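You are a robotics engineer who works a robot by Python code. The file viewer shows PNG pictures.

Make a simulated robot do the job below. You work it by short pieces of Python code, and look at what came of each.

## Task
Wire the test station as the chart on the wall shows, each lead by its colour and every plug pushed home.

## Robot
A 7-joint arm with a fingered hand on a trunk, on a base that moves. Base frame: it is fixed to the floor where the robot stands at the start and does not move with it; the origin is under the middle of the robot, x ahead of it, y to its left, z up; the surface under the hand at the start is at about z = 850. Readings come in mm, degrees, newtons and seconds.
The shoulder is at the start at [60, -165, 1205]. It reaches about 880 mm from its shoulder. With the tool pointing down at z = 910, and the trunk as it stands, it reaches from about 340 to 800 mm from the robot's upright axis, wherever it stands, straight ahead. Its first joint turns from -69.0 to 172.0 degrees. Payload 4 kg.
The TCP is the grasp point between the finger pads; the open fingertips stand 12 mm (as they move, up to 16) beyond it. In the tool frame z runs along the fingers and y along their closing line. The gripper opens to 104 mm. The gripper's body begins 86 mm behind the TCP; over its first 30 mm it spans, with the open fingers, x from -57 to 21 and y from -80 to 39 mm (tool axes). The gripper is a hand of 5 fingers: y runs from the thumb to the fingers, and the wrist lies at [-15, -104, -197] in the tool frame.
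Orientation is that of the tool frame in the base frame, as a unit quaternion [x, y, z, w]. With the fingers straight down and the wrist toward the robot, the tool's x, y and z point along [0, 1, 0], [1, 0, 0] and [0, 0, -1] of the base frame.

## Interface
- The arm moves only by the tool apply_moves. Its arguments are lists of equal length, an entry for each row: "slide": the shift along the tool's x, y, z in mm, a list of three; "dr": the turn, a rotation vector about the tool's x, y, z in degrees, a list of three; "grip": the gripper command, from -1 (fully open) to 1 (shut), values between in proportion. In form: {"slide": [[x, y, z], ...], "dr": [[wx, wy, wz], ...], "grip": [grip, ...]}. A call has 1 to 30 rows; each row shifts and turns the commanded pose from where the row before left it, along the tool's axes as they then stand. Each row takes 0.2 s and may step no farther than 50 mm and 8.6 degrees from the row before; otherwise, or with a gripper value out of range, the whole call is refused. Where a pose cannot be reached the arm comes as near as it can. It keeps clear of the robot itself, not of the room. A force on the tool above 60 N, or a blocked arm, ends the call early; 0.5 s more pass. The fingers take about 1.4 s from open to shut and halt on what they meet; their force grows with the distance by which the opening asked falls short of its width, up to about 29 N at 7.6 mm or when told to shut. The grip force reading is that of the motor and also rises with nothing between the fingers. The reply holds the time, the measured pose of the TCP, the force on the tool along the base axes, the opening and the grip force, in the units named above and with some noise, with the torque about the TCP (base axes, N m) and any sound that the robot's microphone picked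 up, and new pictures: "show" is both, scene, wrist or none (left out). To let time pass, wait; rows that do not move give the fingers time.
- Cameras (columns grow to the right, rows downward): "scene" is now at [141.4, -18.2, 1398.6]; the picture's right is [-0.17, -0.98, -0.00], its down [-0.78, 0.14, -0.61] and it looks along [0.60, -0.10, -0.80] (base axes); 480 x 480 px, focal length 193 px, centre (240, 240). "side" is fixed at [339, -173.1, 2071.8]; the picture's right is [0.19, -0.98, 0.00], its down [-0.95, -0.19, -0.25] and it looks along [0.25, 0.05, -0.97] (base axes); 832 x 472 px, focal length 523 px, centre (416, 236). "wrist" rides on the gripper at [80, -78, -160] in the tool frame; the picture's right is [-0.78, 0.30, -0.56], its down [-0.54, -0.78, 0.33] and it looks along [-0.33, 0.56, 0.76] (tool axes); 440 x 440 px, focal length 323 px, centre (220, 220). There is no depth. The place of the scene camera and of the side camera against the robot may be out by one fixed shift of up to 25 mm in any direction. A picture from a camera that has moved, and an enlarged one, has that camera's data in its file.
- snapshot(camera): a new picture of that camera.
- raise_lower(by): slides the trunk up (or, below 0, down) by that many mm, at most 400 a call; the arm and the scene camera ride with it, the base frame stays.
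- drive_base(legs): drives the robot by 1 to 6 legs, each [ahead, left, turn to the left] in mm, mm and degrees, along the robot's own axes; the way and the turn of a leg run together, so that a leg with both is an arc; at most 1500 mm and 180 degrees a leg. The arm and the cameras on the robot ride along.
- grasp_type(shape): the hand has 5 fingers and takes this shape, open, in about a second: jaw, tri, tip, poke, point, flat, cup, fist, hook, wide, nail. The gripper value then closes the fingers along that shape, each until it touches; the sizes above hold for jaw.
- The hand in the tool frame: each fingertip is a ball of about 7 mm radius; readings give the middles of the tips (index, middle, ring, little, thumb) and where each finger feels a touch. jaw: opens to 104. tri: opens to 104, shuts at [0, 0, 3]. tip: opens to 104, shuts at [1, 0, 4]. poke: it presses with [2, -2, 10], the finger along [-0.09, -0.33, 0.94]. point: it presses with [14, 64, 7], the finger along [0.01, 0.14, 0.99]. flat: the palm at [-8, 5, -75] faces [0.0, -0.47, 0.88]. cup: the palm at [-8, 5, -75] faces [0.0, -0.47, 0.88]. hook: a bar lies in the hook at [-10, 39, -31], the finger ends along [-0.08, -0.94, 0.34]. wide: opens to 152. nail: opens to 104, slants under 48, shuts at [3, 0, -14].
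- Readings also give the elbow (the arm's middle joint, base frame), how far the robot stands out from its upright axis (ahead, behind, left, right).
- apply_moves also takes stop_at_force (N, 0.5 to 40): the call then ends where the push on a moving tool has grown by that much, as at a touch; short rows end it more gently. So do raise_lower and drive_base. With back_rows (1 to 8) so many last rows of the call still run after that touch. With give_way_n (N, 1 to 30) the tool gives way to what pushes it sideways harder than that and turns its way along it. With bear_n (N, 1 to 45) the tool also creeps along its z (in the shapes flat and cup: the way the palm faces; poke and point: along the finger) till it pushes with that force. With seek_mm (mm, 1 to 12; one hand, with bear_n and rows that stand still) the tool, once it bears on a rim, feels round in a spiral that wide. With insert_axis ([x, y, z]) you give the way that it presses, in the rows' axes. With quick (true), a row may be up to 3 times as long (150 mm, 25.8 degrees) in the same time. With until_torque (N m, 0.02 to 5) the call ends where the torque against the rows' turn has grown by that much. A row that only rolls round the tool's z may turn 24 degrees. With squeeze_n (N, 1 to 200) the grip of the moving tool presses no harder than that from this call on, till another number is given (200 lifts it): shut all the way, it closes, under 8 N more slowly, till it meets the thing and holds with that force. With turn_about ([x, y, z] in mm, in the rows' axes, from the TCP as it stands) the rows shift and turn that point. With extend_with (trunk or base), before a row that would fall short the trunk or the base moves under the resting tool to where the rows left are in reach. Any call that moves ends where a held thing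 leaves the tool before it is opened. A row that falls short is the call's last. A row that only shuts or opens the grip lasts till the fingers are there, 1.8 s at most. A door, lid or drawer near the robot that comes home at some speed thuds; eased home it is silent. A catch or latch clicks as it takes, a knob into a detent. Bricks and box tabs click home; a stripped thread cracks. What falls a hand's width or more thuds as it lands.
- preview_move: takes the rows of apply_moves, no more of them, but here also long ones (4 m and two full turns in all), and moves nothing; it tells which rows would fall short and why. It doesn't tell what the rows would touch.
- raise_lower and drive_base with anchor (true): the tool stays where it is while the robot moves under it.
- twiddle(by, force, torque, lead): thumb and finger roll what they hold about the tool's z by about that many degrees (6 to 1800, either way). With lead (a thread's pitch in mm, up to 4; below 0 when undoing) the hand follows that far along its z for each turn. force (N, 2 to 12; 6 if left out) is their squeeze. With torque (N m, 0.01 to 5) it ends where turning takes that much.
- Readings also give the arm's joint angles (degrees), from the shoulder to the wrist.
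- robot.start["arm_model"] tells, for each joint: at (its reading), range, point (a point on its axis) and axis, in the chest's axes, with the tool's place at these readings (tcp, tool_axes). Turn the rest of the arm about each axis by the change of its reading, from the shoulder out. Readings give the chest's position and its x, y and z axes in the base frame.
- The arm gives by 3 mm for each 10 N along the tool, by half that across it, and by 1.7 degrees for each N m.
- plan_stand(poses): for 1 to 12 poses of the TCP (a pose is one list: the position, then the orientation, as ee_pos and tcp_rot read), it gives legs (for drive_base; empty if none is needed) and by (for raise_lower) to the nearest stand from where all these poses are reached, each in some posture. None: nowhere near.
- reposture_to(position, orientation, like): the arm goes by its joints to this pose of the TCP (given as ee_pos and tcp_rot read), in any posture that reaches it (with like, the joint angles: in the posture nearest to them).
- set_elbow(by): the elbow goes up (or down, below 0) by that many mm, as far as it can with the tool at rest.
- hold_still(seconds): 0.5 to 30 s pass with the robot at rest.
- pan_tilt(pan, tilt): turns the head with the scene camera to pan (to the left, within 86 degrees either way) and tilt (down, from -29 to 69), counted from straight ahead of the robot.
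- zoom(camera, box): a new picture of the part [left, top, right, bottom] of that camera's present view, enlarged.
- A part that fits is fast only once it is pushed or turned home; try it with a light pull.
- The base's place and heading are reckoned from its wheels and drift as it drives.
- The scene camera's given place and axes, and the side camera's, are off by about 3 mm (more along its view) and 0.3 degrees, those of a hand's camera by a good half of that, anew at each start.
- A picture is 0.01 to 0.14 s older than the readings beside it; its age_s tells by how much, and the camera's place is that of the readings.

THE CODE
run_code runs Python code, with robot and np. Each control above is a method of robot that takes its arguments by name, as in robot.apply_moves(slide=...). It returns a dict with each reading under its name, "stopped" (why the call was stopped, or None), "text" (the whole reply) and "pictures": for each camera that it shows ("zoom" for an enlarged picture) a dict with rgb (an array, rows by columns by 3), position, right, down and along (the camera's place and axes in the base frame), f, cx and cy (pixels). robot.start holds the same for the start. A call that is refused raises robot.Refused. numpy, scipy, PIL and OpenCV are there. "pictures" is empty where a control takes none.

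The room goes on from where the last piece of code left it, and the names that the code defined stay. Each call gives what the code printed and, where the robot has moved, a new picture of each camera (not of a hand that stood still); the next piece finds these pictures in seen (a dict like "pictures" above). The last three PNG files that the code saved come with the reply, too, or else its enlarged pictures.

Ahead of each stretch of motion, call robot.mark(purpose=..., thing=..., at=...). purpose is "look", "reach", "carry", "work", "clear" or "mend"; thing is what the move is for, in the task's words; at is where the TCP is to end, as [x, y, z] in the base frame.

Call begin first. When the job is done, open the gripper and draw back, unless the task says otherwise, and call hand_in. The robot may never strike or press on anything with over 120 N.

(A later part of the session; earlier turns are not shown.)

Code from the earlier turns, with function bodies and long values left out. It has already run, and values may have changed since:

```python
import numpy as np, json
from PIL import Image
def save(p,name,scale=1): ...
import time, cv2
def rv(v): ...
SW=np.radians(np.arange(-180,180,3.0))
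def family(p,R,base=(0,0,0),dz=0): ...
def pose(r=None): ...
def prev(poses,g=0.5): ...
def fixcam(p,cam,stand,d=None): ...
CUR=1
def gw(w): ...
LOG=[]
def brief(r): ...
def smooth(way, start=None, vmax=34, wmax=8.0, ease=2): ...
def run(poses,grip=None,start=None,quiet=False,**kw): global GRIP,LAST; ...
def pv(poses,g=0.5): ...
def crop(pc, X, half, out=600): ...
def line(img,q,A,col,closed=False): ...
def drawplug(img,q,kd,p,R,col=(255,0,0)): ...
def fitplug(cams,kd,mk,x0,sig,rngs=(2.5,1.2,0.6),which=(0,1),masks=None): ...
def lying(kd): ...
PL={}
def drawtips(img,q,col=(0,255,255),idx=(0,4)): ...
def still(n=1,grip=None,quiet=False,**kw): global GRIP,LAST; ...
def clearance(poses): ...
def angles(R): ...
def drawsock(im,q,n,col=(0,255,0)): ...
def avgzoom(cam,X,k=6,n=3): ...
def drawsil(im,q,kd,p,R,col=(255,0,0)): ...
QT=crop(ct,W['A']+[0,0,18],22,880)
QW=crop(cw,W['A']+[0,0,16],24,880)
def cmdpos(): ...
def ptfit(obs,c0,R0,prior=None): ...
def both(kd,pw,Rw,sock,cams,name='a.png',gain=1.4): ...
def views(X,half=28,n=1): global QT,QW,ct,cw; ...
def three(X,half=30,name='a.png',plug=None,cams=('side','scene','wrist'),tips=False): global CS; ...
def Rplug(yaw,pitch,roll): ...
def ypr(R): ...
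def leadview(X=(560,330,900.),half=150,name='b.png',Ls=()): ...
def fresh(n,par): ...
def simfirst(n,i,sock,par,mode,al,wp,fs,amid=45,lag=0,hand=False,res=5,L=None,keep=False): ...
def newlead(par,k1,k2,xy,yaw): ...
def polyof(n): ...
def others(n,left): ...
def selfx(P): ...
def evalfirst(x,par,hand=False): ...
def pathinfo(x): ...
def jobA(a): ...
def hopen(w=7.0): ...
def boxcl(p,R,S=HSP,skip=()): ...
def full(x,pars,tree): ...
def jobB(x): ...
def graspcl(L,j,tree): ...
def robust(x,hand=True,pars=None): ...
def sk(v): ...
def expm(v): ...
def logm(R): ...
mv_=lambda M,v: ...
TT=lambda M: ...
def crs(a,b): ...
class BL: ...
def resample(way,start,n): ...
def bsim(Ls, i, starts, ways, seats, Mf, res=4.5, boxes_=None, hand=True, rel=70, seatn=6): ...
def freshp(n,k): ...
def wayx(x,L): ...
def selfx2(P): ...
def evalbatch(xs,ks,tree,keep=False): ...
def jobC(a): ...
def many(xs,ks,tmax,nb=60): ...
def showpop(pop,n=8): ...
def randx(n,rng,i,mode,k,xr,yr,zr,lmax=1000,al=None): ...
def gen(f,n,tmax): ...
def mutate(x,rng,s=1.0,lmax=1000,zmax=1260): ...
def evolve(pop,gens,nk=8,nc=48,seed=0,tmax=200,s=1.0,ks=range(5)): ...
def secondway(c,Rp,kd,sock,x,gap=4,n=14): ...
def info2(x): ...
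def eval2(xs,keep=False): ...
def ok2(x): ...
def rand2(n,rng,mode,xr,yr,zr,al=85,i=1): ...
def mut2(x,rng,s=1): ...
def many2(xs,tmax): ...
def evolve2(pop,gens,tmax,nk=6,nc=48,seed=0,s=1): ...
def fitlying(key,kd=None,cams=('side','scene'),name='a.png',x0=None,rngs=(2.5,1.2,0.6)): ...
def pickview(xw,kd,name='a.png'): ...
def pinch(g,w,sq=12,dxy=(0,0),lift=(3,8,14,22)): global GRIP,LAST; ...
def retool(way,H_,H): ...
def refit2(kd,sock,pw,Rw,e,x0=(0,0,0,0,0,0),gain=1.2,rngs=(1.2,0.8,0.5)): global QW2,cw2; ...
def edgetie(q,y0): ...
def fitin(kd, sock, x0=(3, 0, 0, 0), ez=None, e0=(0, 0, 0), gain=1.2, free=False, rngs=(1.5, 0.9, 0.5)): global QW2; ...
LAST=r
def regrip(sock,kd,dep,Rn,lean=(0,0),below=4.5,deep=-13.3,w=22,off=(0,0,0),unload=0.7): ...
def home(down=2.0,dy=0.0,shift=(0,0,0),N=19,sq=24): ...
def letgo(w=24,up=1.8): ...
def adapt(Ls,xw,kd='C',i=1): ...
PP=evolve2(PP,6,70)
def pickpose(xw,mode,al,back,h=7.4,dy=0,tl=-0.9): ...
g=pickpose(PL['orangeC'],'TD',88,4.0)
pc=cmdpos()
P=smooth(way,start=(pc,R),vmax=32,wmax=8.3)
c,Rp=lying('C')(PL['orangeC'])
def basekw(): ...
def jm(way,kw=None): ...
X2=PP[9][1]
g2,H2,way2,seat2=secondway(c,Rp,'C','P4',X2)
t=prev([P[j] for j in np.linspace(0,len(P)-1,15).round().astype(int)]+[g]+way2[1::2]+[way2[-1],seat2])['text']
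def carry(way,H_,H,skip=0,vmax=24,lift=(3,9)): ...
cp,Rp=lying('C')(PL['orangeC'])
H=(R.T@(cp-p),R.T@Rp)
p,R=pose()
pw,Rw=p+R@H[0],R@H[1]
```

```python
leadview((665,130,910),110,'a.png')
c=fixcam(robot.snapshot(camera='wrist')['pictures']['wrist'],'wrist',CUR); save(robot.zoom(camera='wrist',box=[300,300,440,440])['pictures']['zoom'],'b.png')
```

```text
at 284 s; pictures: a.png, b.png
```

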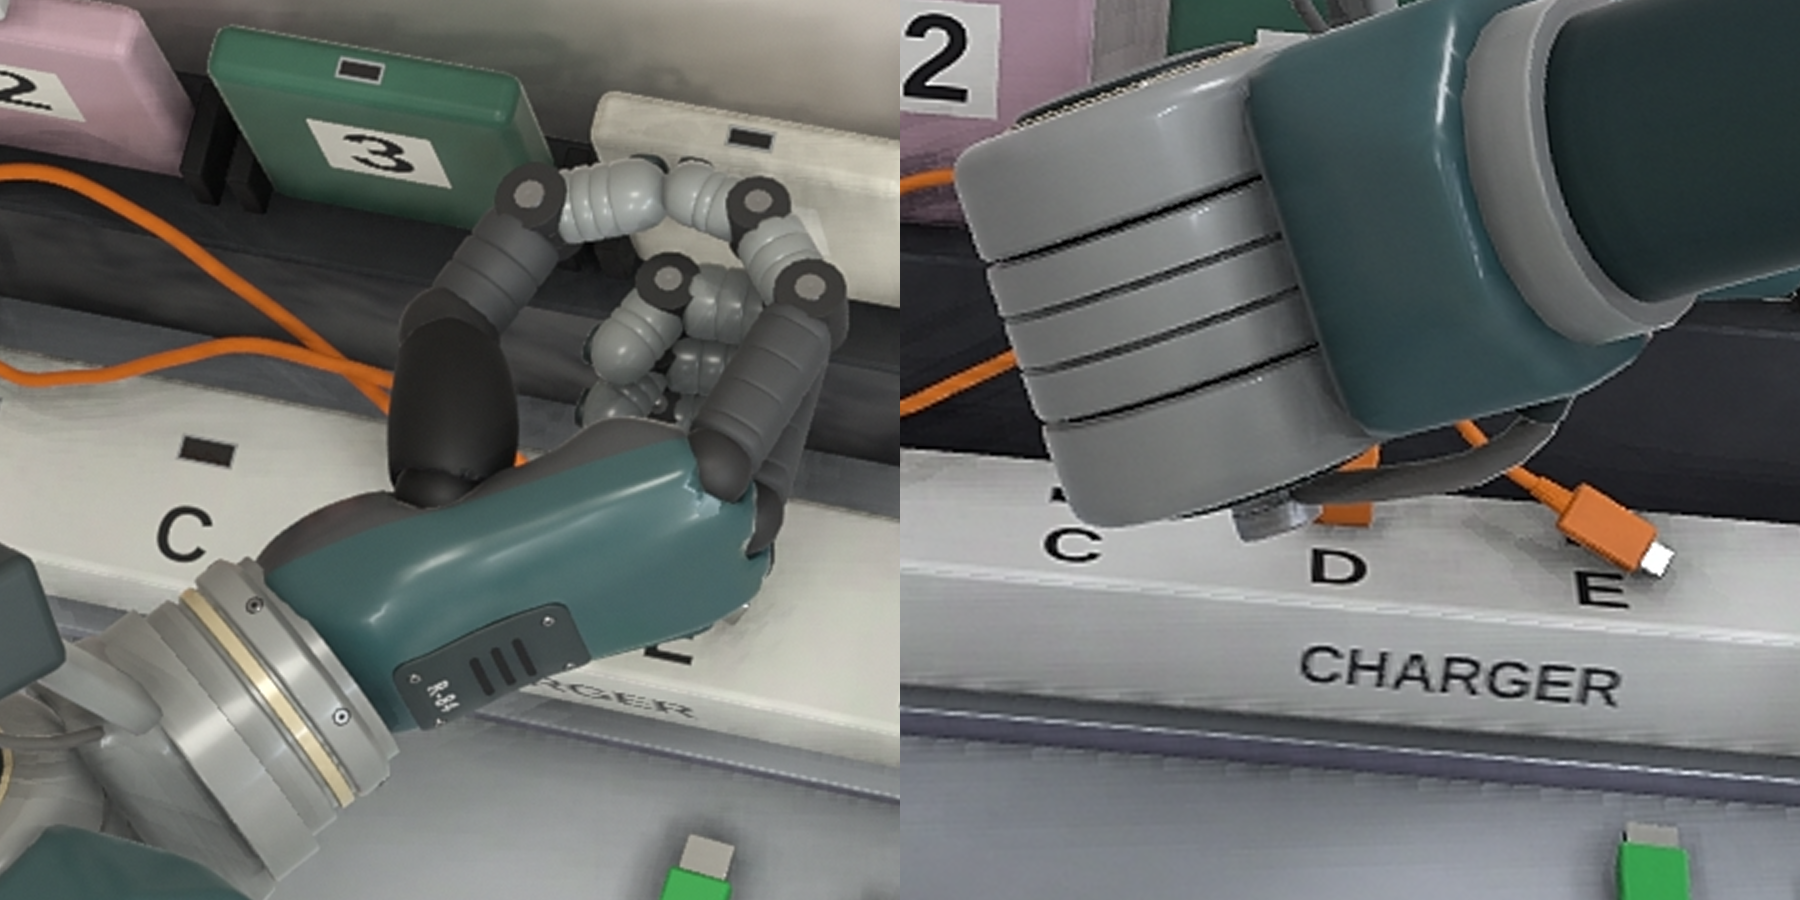

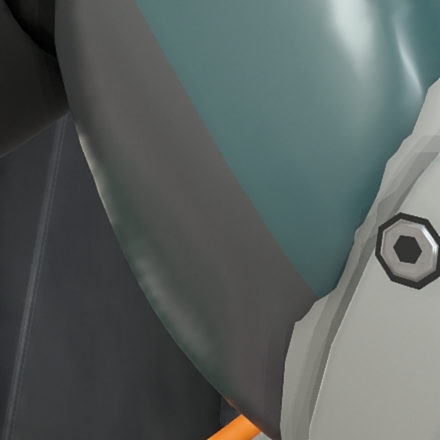

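```python
X=np.array([655,62,902.]); csn=fixcam(avgzoom('scene',X,6,5),'scene',CUR); QS=crop(csn,X,35,900)
ct=fixcam(avgzoom('side',X,6,3),'side',CUR); QT=crop(ct,X,35,900)
Image.fromarray(np.hstack([QT['rgb'],QS['rgb']])).save('a.png')
```

```text
at 284 s; pictures: a.png
```

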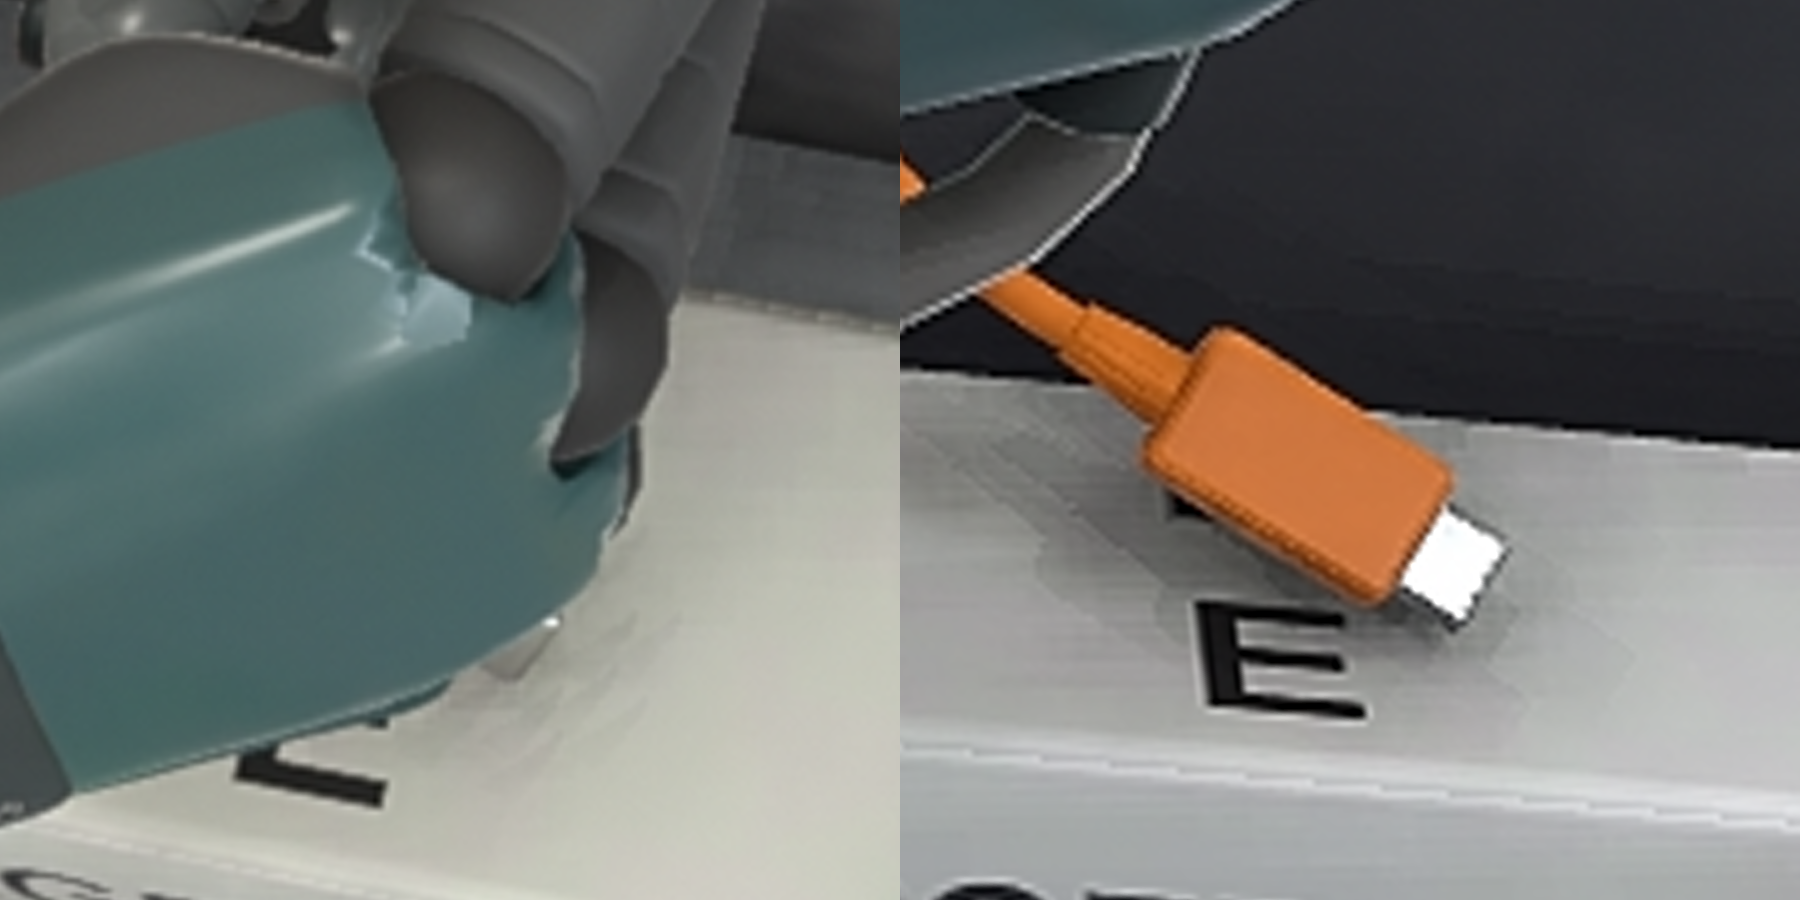

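```python
import time, inspect
names=[k for k,v in globals().items() if callable(v) and getattr(v,'__module__',None) in (None,'__main__',globals().get('__name__')) and inspect.isfunction(v)]
X=np.array([650,62,903.])
cs_=fixcam(avgzoom('scene',X,6,3),'scene',CUR); QS=crop(cs_,X,35,800)
ct=fixcam(avgzoom('side',X,6,3),'side',CUR); QT=crop(ct,X,35,800)
Image.fromarray(np.hstack([QS['rgb'],QT['rgb']])).save('a.png')
r=robot.snapshot(camera='wrist'); Image.fromarray(r['pictures']['wrist']['rgb']).resize((880,880)).save('b.png')
c=fixcam(avgzoom('scene',[600,100,900],2.2,2),'scene',CUR); Image.fromarray(c['rgb']).resize((960,960)).save('c.png')
```

```text
at 284 s; pictures: a.png, b.png, c.png
```

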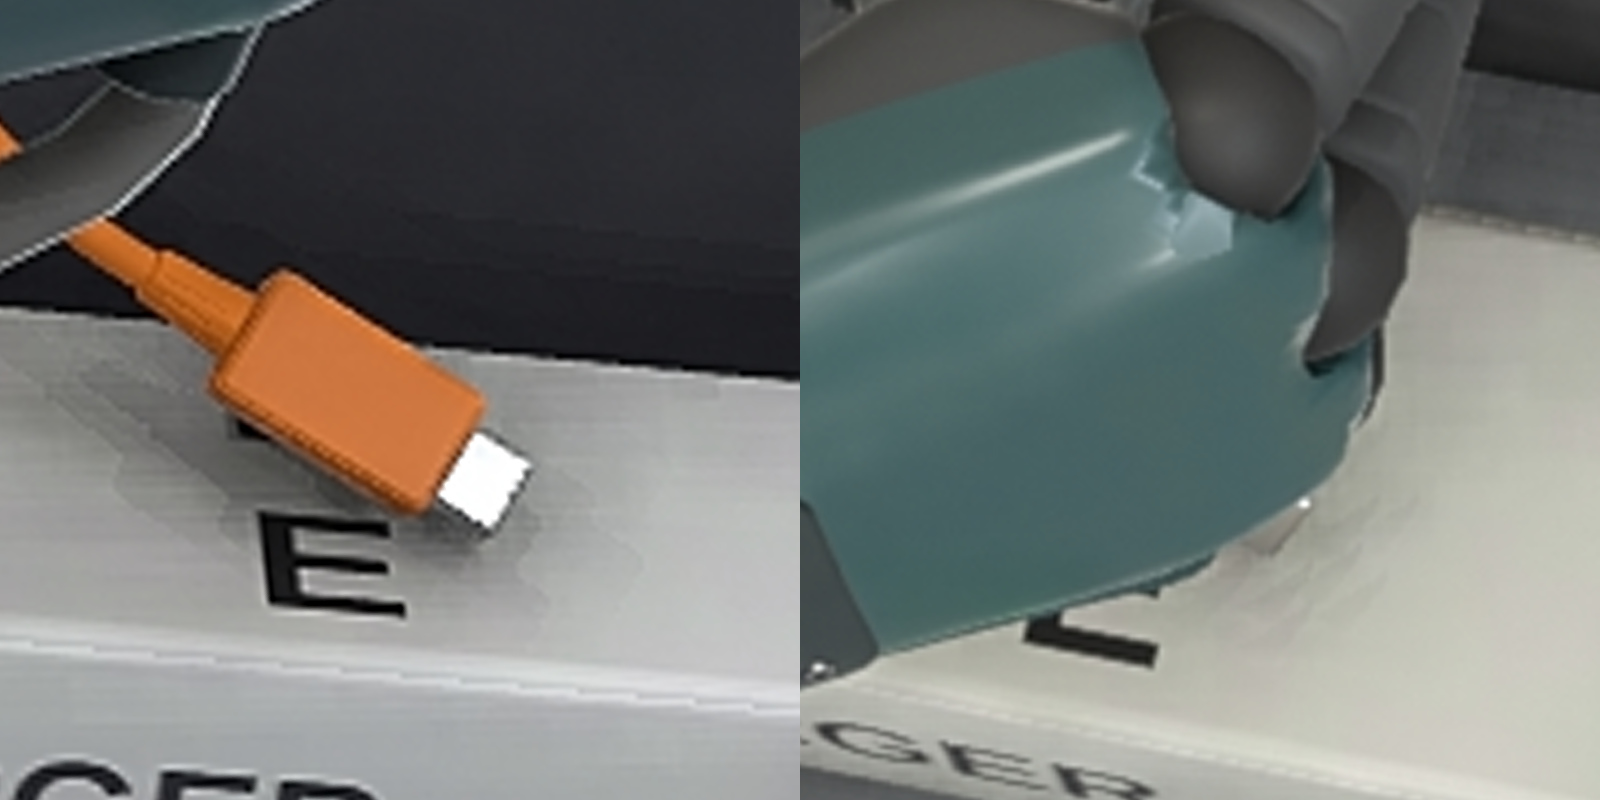

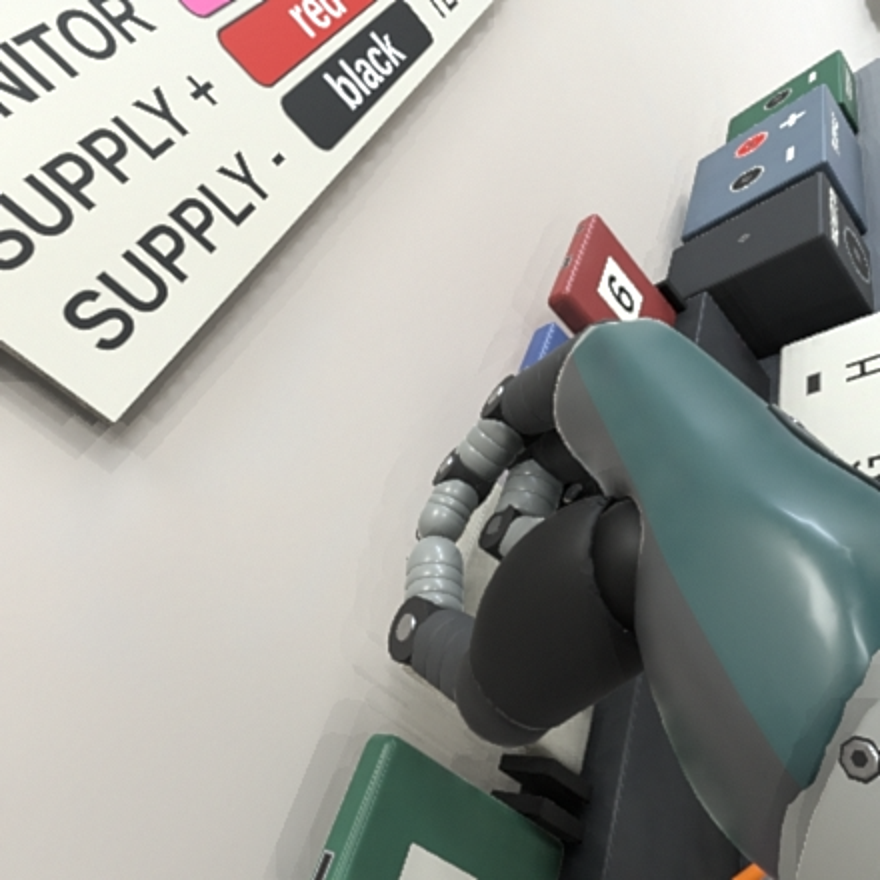

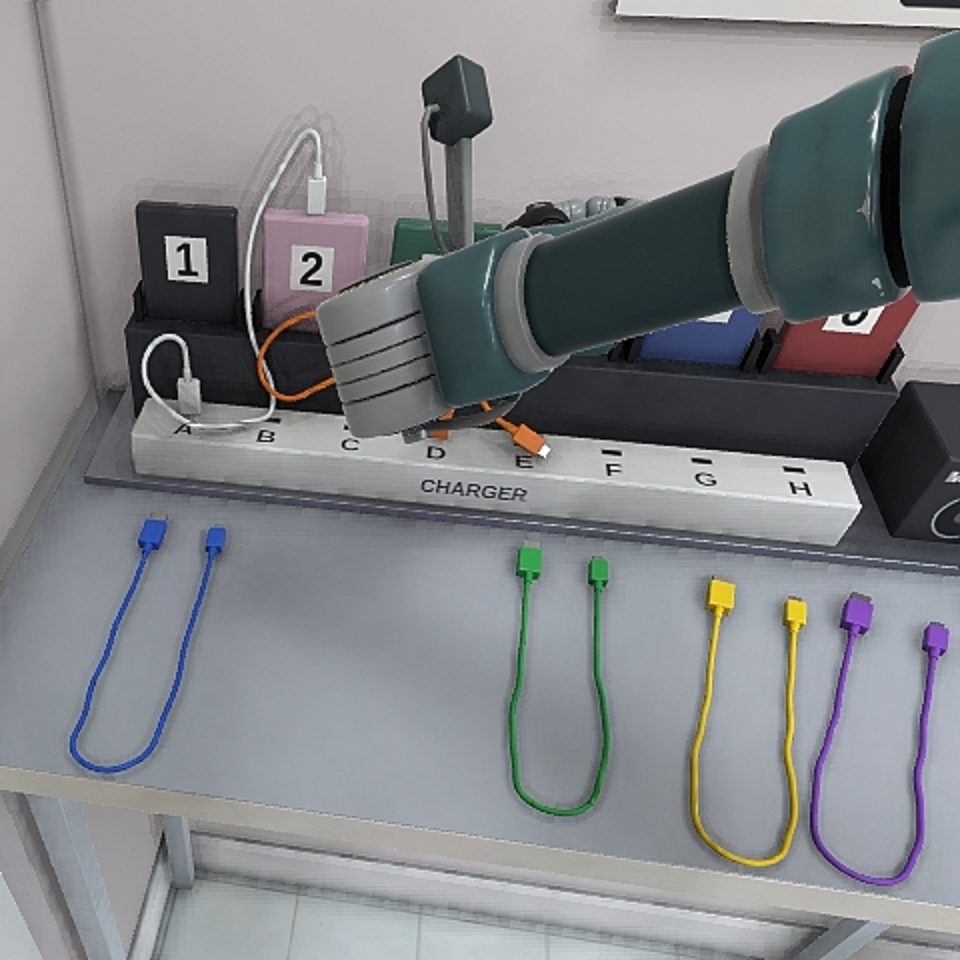

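```python
obs=[(QS,(-10.5,5.5,3.2),(284,271),3),(QS,(10.5,5.5,3.2),(486,402),3),(QS,(10.5,-5.5,3.2),(424,506),3),(QS,(-10.5,-5.5,3.2),(212,385),3),
(QS,(17.2,3.6,1.2),(532,462),3),(QS,(17.2,-3.6,1.2),(490,530),3),(QT,(17.2,3.6,1.0),(508,505),4),(QT,(17.2,-3.6,1.0),(472,554),4)]
c0,R0=ptfit(obs,np.array([650,62,903.]),Rplug(-120,-20,20))
print(c0,ypr(R0))
mk=lambda x:(c0+x[:3],rv(np.radians(x[3:]))@R0)
x,fr,Qs=fitplug([cs_],'C',mk,np.zeros(6),np.array([1,1,1,5,5,5.]),rngs=(1.0,0.6))
c1,R1=mk(x); print(x,fr,c1,ypr(R1))
for v in ([17.2,-4,-1.25],[17.2,4,-1.25],[11,-6,-3.5],[11,6,-3.5],[-11,-6,-3.5],[-11,6,-3.5]): print(v,c1+R1@np.array(v))
out=[]
for q in (QS,QT):
    im=q['rgb'].copy(); drawplug(im,q,'C',c1,R1); out.append(im)
Image.fromarray(np.hstack(out)).save('a.png')
```

```text
fit [ -4.42   5.71   3.    -8.9  -29.48   3.63] res [-0.6  0.7 -0.1 -0.3 -1.1  1.2  1.5 -1.1  0.8 -0.4  0.7  0.4 -0.3 -0.4 -0.7 -0.2]
[645.58  67.71 906.  ] [-104.  -23.   53.]
[ 0.12 -0.21 -0.11  1.93 -0.27  3.92] 0.8990825688073395 [645.7   67.5  905.89] [-100.  -25.   53.]
[17.2, -4, -1.25] [641.87  54.   895.1 ]
[17.2, 4, -1.25] [646.16  50.53 900.89]
[11, -6, -3.5] [643.64  60.66 895.02]
[11, 6, -3.5] [650.08  55.45 903.7 ]
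[-11, -6, -3.5] [647.13  80.33 904.25]
[-11, 6, -3.5] [653.57  75.11 912.93]
at 284 s; pictures: a.png
```

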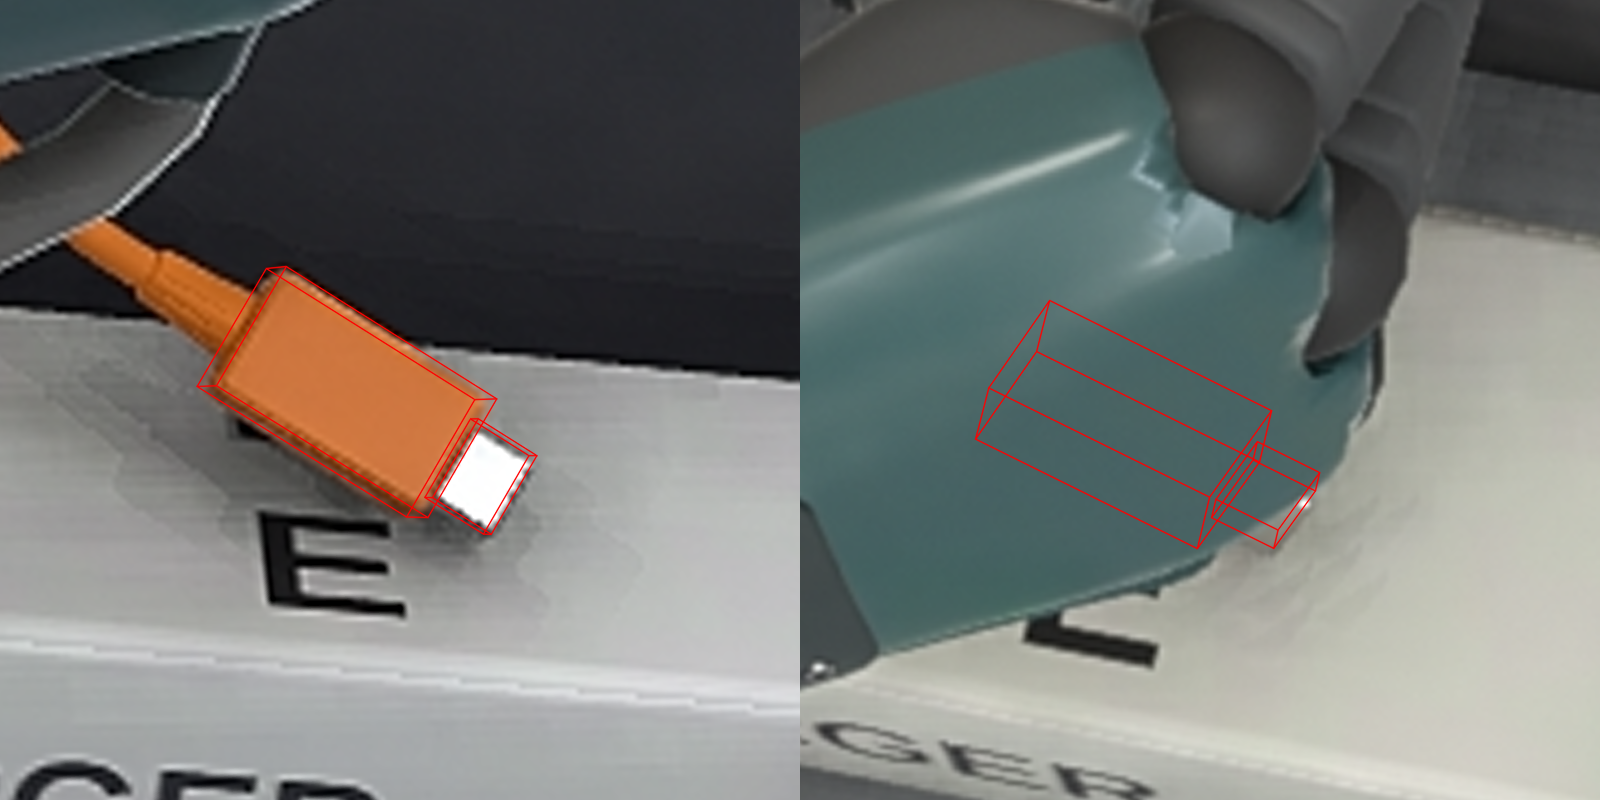

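```python
def gposeC(c,Rp,st=-6,droll=-15,al=15,pin=(1,0,4)):
    Rg=Rp@rv([np.radians(droll),0,0]); Rt=Rg@np.diag([-1.,1,-1])@rv([0,-np.radians(al),0])
    return c+Rp[:,0]*st-Rt@np.array(pin,float),Rt
g=gposeC(c1,R1); print(g[0],g[1].T.round(2),angles(g[1]))
p,R=pose(); pre=(g[0]-g[1][:,2]*70,g[1])
way=[(p-R[:,2]*35,R),pre]; P=smooth(way); print(len(P),pv(P),clearance(P),jm(P[::2]+[g]))
print(LAST['fingertips'],LAST['opening'] if 'opening' in LAST else LAST.keys())
# openings and tips seen so far
seenw={}
for r in LOG:
    if 'fingertips' in r:
        T=np.array(r['fingertips']); w=round((T[0][1]-T[4][1])/6)*6; seenw[w]=T
for w in sorted(seenw): print(w,seenw[w].round().tolist())
```

```text
[643.94  72.02 911.39] [[ 0.32  0.92  0.22]
 [ 0.73 -0.39  0.56]
 [ 0.6  -0.02 -0.8 ]] (np.float64(53.218157259386146), np.float64(21.515022680079603), np.float64(-1.906622426798474))
13 every row is in reach {} [13.  9. 10. 11. 12. 13. 14.  8.]
[[4.0, 5.3, -12.6], [-8.4, -4.3, -47.9], [-23.8, -6.8, -54.9], [-37.0, -8.8, -62.1], [3.1, -8.4, -15.2]] dict_keys(['stopped', 'text', 'clock', 'ee_pos', 'tcp_rot', 'ft_force', 'ft_torque', 'gripper_width', 'finger_force', 'shape', 'fingertips', 'joint angles', 'elbow', "joints allow a turn about the tool's z of", 'trunk travel left (down, up)', 'robot x, y, heading', 'stands out', 'chest position', 'chest axes', 'head pan, tilt', 'heard', 'stopped in row 24', 'pictures'])
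12 [[4.0, 5.0, -13.0], [-8.0, -4.0, -48.0], [-24.0, -7.0, -55.0], [-37.0, -9.0, -62.0], [3.0, -8.0, -15.0]]
18 [[4.0, 9.0, -14.0], [-8.0, -4.0, -55.0], [-25.0, -7.0, -60.0], [-36.0, -9.0, -67.0], [2.0, -12.0, -16.0]]
24 [[4.0, 11.0, -14.0], [-9.0, -4.0, -46.0], [-24.0, -7.0, -55.0], [-36.0, -8.0, -62.0], [1.0, -14.0, -14.0]]
30 [[3.0, 13.0, -14.0], [-7.0, -3.0, -58.0], [-25.0, -5.0, -65.0], [-38.0, -6.0, -70.0], [3.0, -14.0, -16.0]]
36 [[3.0, 17.0, -13.0], [-9.0, -4.0, -46.0], [-24.0, -7.0, -55.0], [-36.0, -8.0, -62.0], [4.0, -18.0, -15.0]]
42 [[2.0, 21.0, -14.0], [-8.0, -5.0, -46.0], [-25.0, -8.0, -55.0], [-36.0, -8.0, -62.0], [2.0, -21.0, -15.0]]
72 [[0.0, 34.0, -10.0], [-9.0, -5.0, -48.0], [-25.0, -7.0, -55.0], [-36.0, -8.0, -62.0], [1.0, -35.0, -10.0]]
96 [[-0.0, 48.0, 5.0], [-9.0, -5.0, -48.0], [-25.0, -7.0, -55.0], [-36.0, -8.0, -62.0], [0.0, -49.0, 2.0]]
at 284 s; pictures: scene, wrist, side
```

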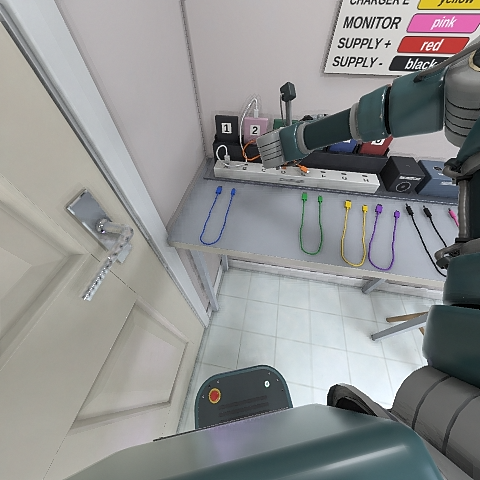

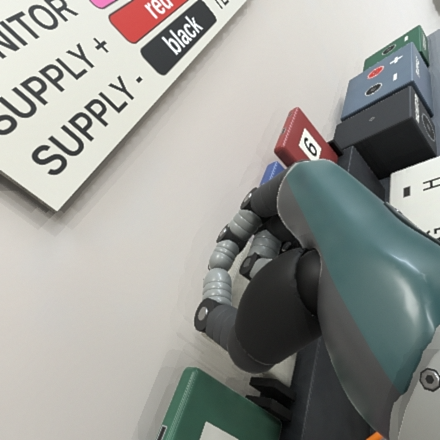

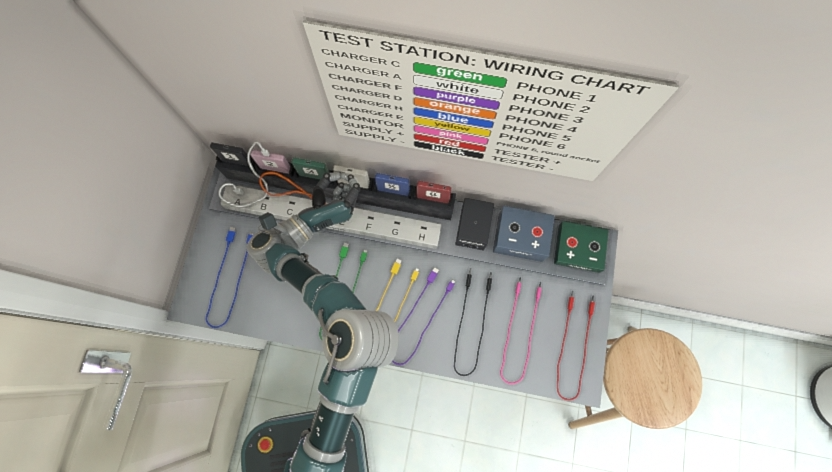

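```python
robot.mark(purpose='mend',thing='orange lead, small plug (fallen on the charger)',at=g[0].round().tolist())
r=run(P)
LAST=robot.grasp_type(shape='tip'); GRIP=-1.0; brief(LAST)
pre2=(g[0]-g[1][:,2]*32,g[1]); P=smooth([pre2],vmax=9); G=np.linspace(-0.6,gw(22),len(P)); 
r=run(P,grip=G); print(LAST['fingertips'],LAST['gripper_width'])
three(c1,half=60,tips=True,plug=('C',c1,R1))
```

```text
t 286.5 p [602.0, 72.8, 968.0] F [-0.2, 0.1, 0.7] T [0.01, -0.04, -0.01] w 0.0 ff 4.8 q [131, 46, -142, 120, -147, 83, -48] el [317, -163, 1222]
   > joints allow a turn about the tool's z of: [270.0, -80.0]
   tips [4.6, 4.2, -13.2] [3.0, -7.2, -16.0]
   err [-0.05 -0.62  0.54] [-0.23  0.36 -0.12]
t 287.4 p [602.2, 72.9, 968.4] F [-0.3, -0.3, -0.6] T [-0.02, -0.01, 0.06] w 92.3 ff 0.1 q [131, 46, -142, 120, -147, 83, -48] el [317, -163, 1222]
   tips [0.0, 56.7, 2.0] [0.2, -58.6, 1.8]
t 289.4 p [625.9, 70.8, 936.5] F [0.2, -0.4, 0.0] T [0.03, 0.03, -0.03] w 27.2 ff 1.4 q [117, 50, -132, 115, -155, 84, -52] el [336, -174, 1166]
   > joints allow a turn about the tool's z of: [270.0, -20.0]
   tips [-0.2, 21.0, 4.5] [0.0, -21.6, 2.8]
   err [ 1.11 -1.86 -0.52] [ 0.19 -0.05 -0.07]
[[-0.2, 21.0, 4.5], [-8.8, -4.0, -47.2], [-25.0, -6.5, -55.4], [-37.1, -8.0, -61.6], [0.0, -21.6, 2.8]] 27.2
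at 289 s; pictures: scene, wrist, side, a.png
```

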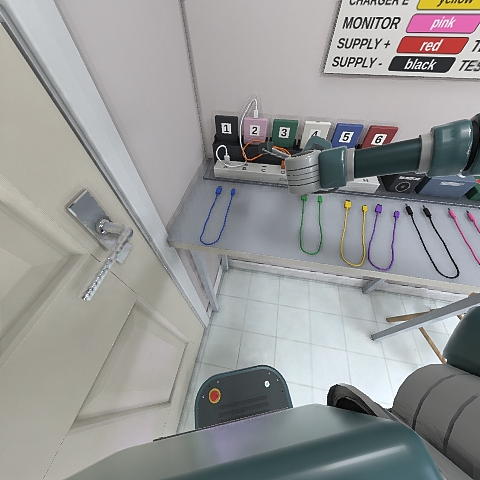

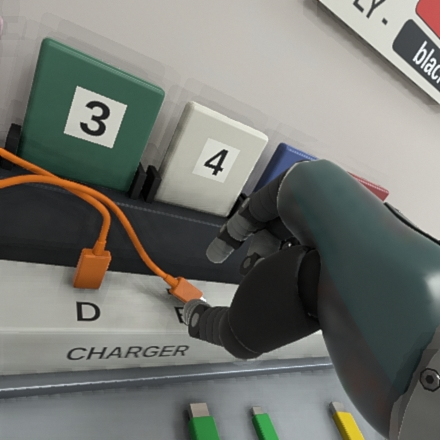

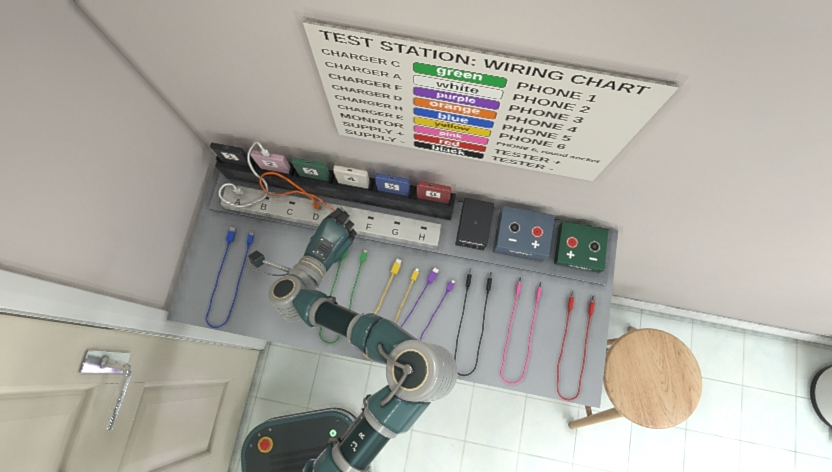

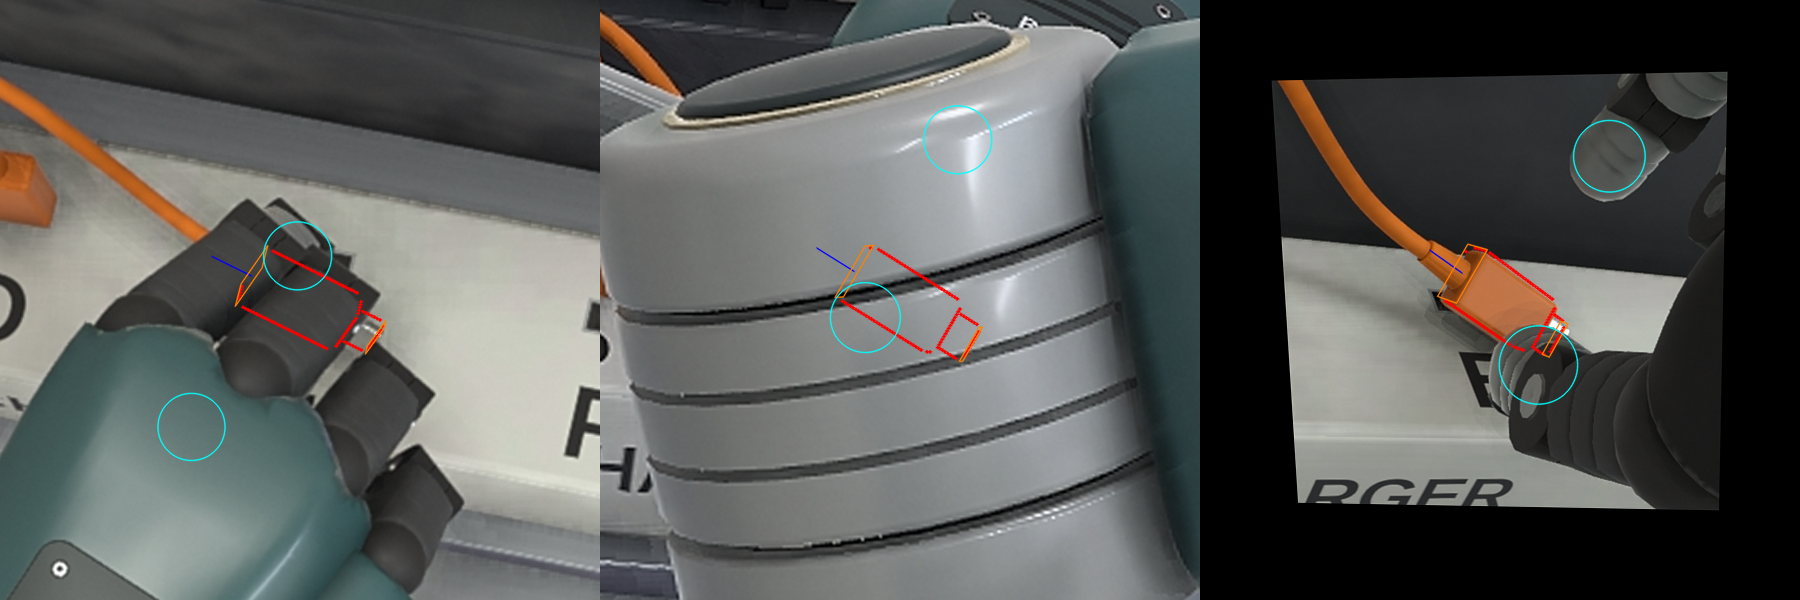

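```python
p,R=pose(); c=fixcam(avgzoom('wrist',p,2.5,2),'wrist',CUR); q=crop(c,p-R[:,2]*8,50,1000); im=cv2.convertScaleAbs(q['rgb'],alpha=1.6); drawtips(im,q)
for yy in range(-50,51,10):
    line(im,q,[p+R@[8,yy,-50],p+R@[8,yy,10]],(0,255,0) if yy else (255,255,0))
for zz in range(-50,11,10):
    line(im,q,[p+R@[8,-50,zz],p+R@[8,50,zz]],(0,255,0) if zz else (255,255,0))
Image.fromarray(im).save('a.png'); print(LAST['fingertips'])
```

```text
[[-0.2, 21.0, 4.5], [-8.8, -4.0, -47.2], [-25.0, -6.5, -55.4], [-37.1, -8.0, -61.6], [0.0, -21.6, 2.8]]
at 289 s; pictures: a.png
```

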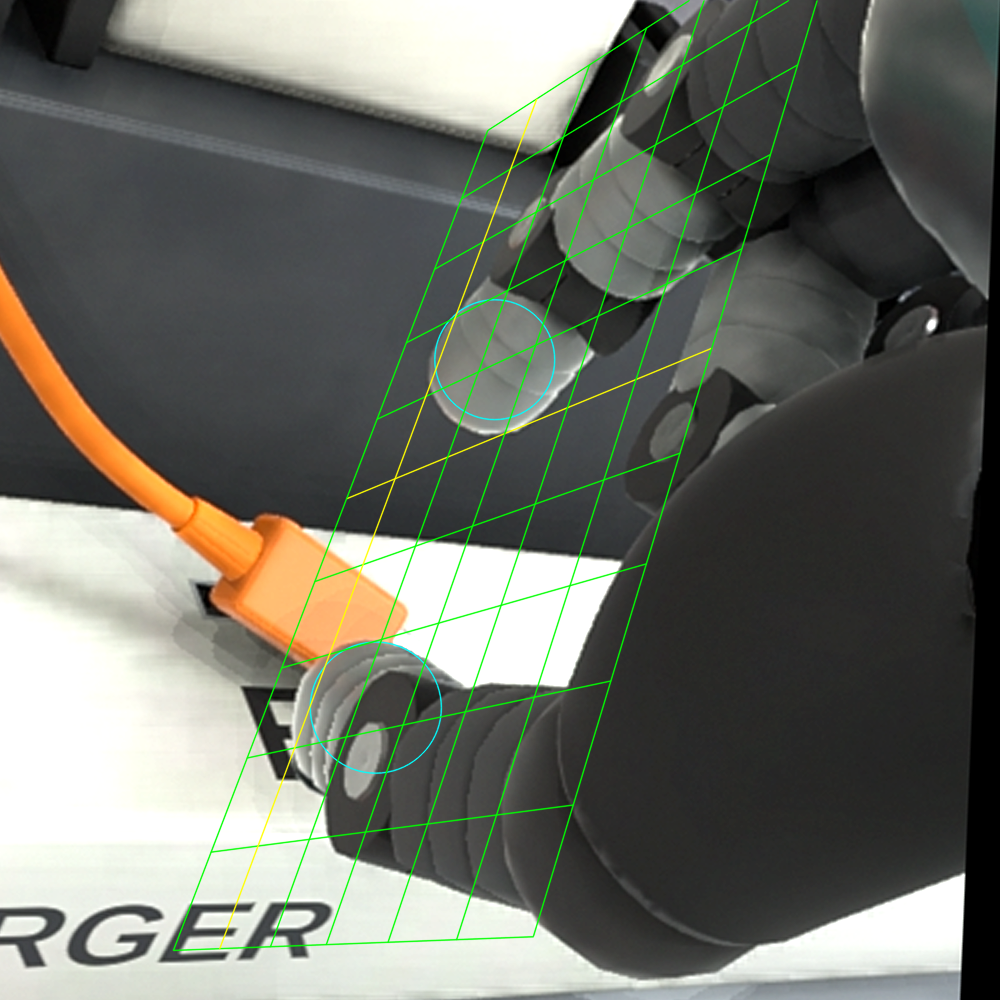

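```python
g0=gposeC(c1,R1,st=-6.5,droll=-17,al=15,pin=(0,-0.3,3.6)); Rg=g0[1]
g=(g0[0]+Rg[:,1]*2.6,Rg)
th=g[0]+Rg@[0,-16.9,2.9]; ix=g[0]+Rg@[0,16.3,4.4]; print('thumb',th,R1.T@(th-c1),'index',ix,R1.T@(ix-c1))
p,R=pose(); pre3=(g[0]-Rg[:,2]*9,Rg); P=smooth([pre3],vmax=8); r=run(P,grip=gw(17)); r=still(1); print(LAST['fingertips'],LAST['gripper_width'])
p,R=pose(); c=fixcam(avgzoom('wrist',c1,4,2),'wrist',CUR); q=crop(c,c1,30,900); im=cv2.convertScaleAbs(q['rgb'],alpha=1.3); drawtips(im,q); drawsil(im,q,'C',c1,R1); drawsock(im,q,'E'); Image.fromarray(im).save('a.png')
T=np.array(LAST['fingertips']); print([R1.T@(p+R@T[i]-c1) for i in (0,4)])
```

```text
thumb [635.76  78.68 901.75] [ -6.68 -13.19   4.74] index [661.69  65.94 918.17] [-6.29 18.14 -6.35]
t 290.9 p [641.6, 72.6, 920.5] F [0.0, -0.4, -0.3] T [0.0, 0.01, 0.0] w 15.3 ff 0.0 q [116, 50, -132, 111, -155, 80, -53] el [340, -169, 1163]
   > joints allow a turn about the tool's z of: [280.0, -20.0]
   tips [1.5, 14.6, 3.8] [-0.4, -15.8, 2.5]
   err [-0.1   0.32  0.02] [-0.33 -0.13  0.25]
t 291.2 p [641.7, 73.0, 920.7] F [0.6, 0.2, -0.4] T [0.04, 0.01, 0.01] w 15.4 ff 0.0 q [116, 50, -132, 111, -155, 80, -53] el [339, -170, 1162]
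   > mean force: [-0.28, -0.4, 0.35]
   > joints allow a turn about the tool's z of: [280.0, -20.0]
   tips [1.5, 14.6, 3.8] [-0.1, -17.1, 2.4]
[[1.5, 14.6, 3.8], [-8.8, -4.0, -47.2], [-25.0, -6.5, -55.4], [-36.3, -8.1, -61.3], [-0.1, -17.1, 2.4]] 15.4
[array([-11.06,  18.96,   2.7 ]), array([ -9.64, -10.84,  13.62])]
at 291 s; pictures: scene, wrist, side, a.png
```

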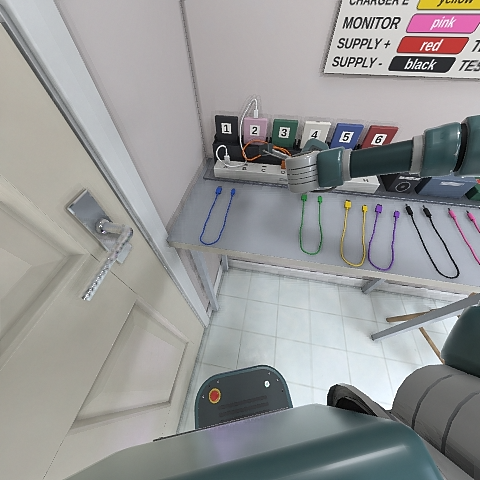

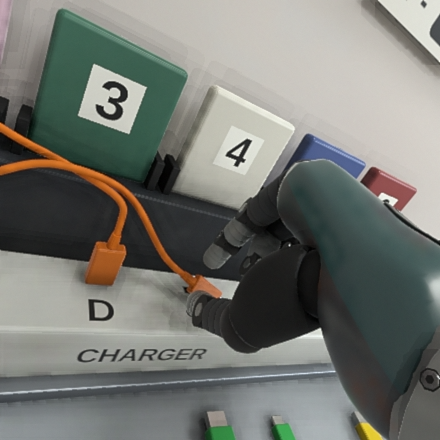

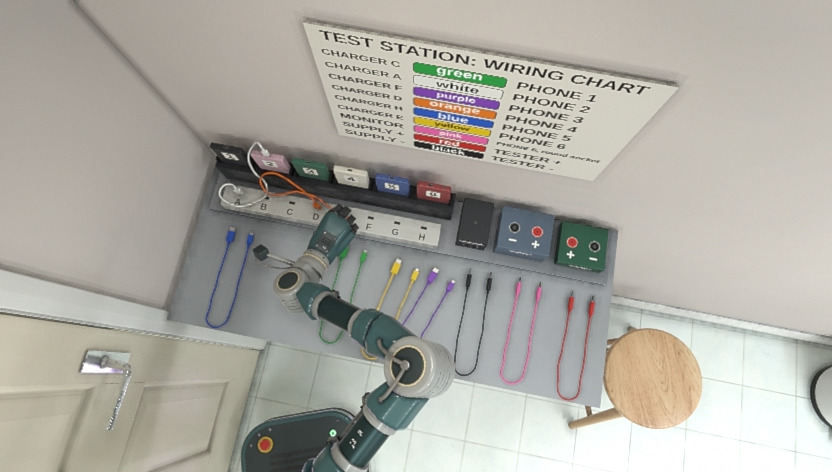

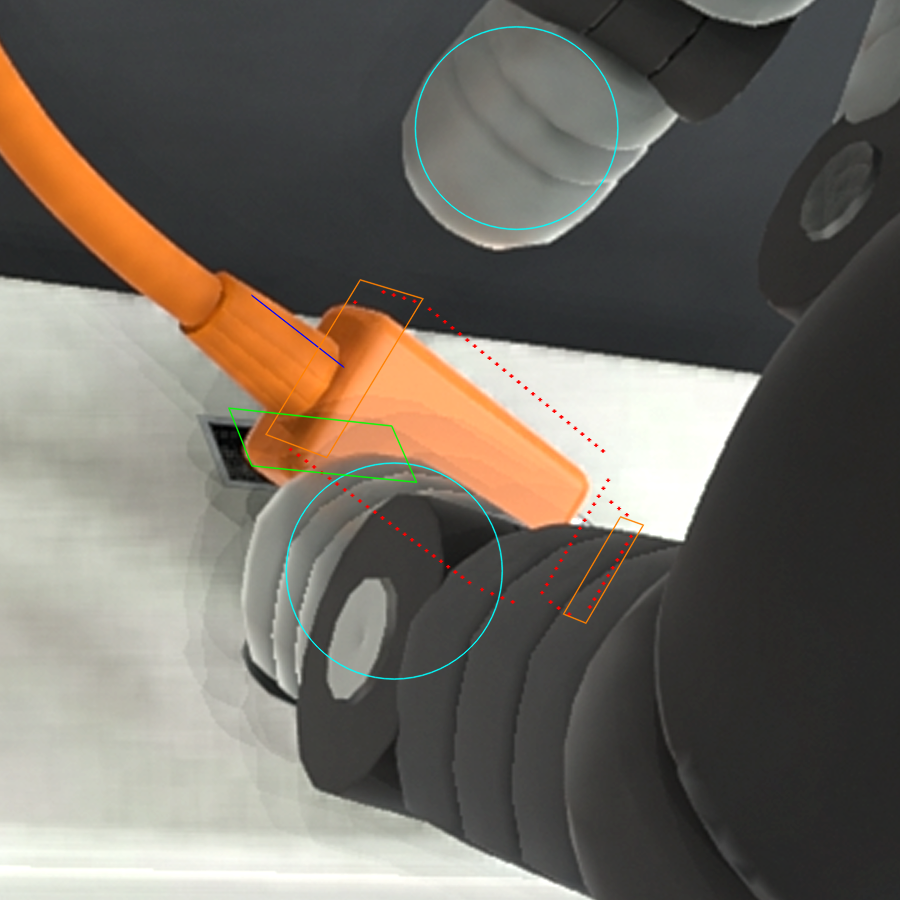

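```python
p,R=pose(); pc=cmdpos(); tg=g[0]+Rg@[-0.3,-0.5,0]; d=tg-p
r=run([(pc+d*f,R) for f in (0.4,0.7,0.9,1.0,1.08)],start=(pc,R),stop_at_force=1.5)
p,R=pose(); T=np.array(LAST['fingertips']); print([(R1.T@(p+R@T[i]-c1),p+R@T[i]) for i in (0,4)])
r=still(1,grip=1,squeeze_n=12); print(r.get('touch'))
p,R=pose(); pc=cmdpos(); r=run([(pc+[-0.3*h,0,h],R) for h in (3,8,15)],start=(pc,R)); print(r.get('touch'))
p,R=pose(); T=np.array(LAST['fingertips']); X=p+R@(T[0]+T[4])/2
three(X,half=30,tips=True)
```

```text
t 292.9 p [645.8, 72.3, 913.6] F [-0.4, 0.2, 1.1] T [0.0, 0.01, 0.01] w 14.9 ff 0.1 q [114, 49, -132, 110, -156, 79, -53] el [342, -165, 1157]
   > touch: [-, -, -, -, [-6.5, -17.2, 11.0]]
   > joints allow a turn about the tool's z of: [280.0, -20.0]
   > stopped in row 5: the force on the tool changed by as much as was asked; the commanded pose now lies on the row's line, as far along as the tool got
   tips [1.5, 14.6, 3.8] [0.0, -15.5, 3.3]
   err [-0.3  -0.42  2.  ] [0. 0. 0.]
[(array([-8.11, 16.32, -4.52]), array([659.49,  68.15, 918.63])), (array([ -6.57, -12.21,   5.08]), array([635.99,  78.12, 902.6 ]))]
t 294.5 p [645.7, 72.4, 913.7] F [-0.5, -0.6, 0.3] T [0.0, 0.0, 0.0] w 0.0 ff 10.6 q [114, 49, -132, 110, -156, 80, -53] el [342, -165, 1157]
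   > mean force: [-0.08, 0.01, 0.45]
   > touch: [[0.1, 2.4, 6.6], -, -, -, -]
   > joints allow a turn about the tool's z of: [280.0, -20.0]
   > stopped in row 1: the held thing left the tool; the commanded pose is now the measured one
   tips [2.8, 6.9, 5.3] [0.1, -6.8, 3.2]
[[0.1, 2.4, 6.6], None, None, None, None]
t 296.4 p [640.9, 74.0, 929.6] F [-0.2, 0.0, 0.0] T [-0.02, 0.02, -0.03] w 0.0 ff 11.9 q [116, 50, -131, 111, -154, 80, -54] el [338, -169, 1164]
   > joints allow a turn about the tool's z of: [280.0, -20.0]
   tips [4.5, 4.2, 3.6] [-0.2, -5.2, 2.1]
   err [ 0.99  0.51 -0.98] [-0.15  0.03 -0.05]
None
at 296 s; pictures: scene, wrist, side, a.png
```

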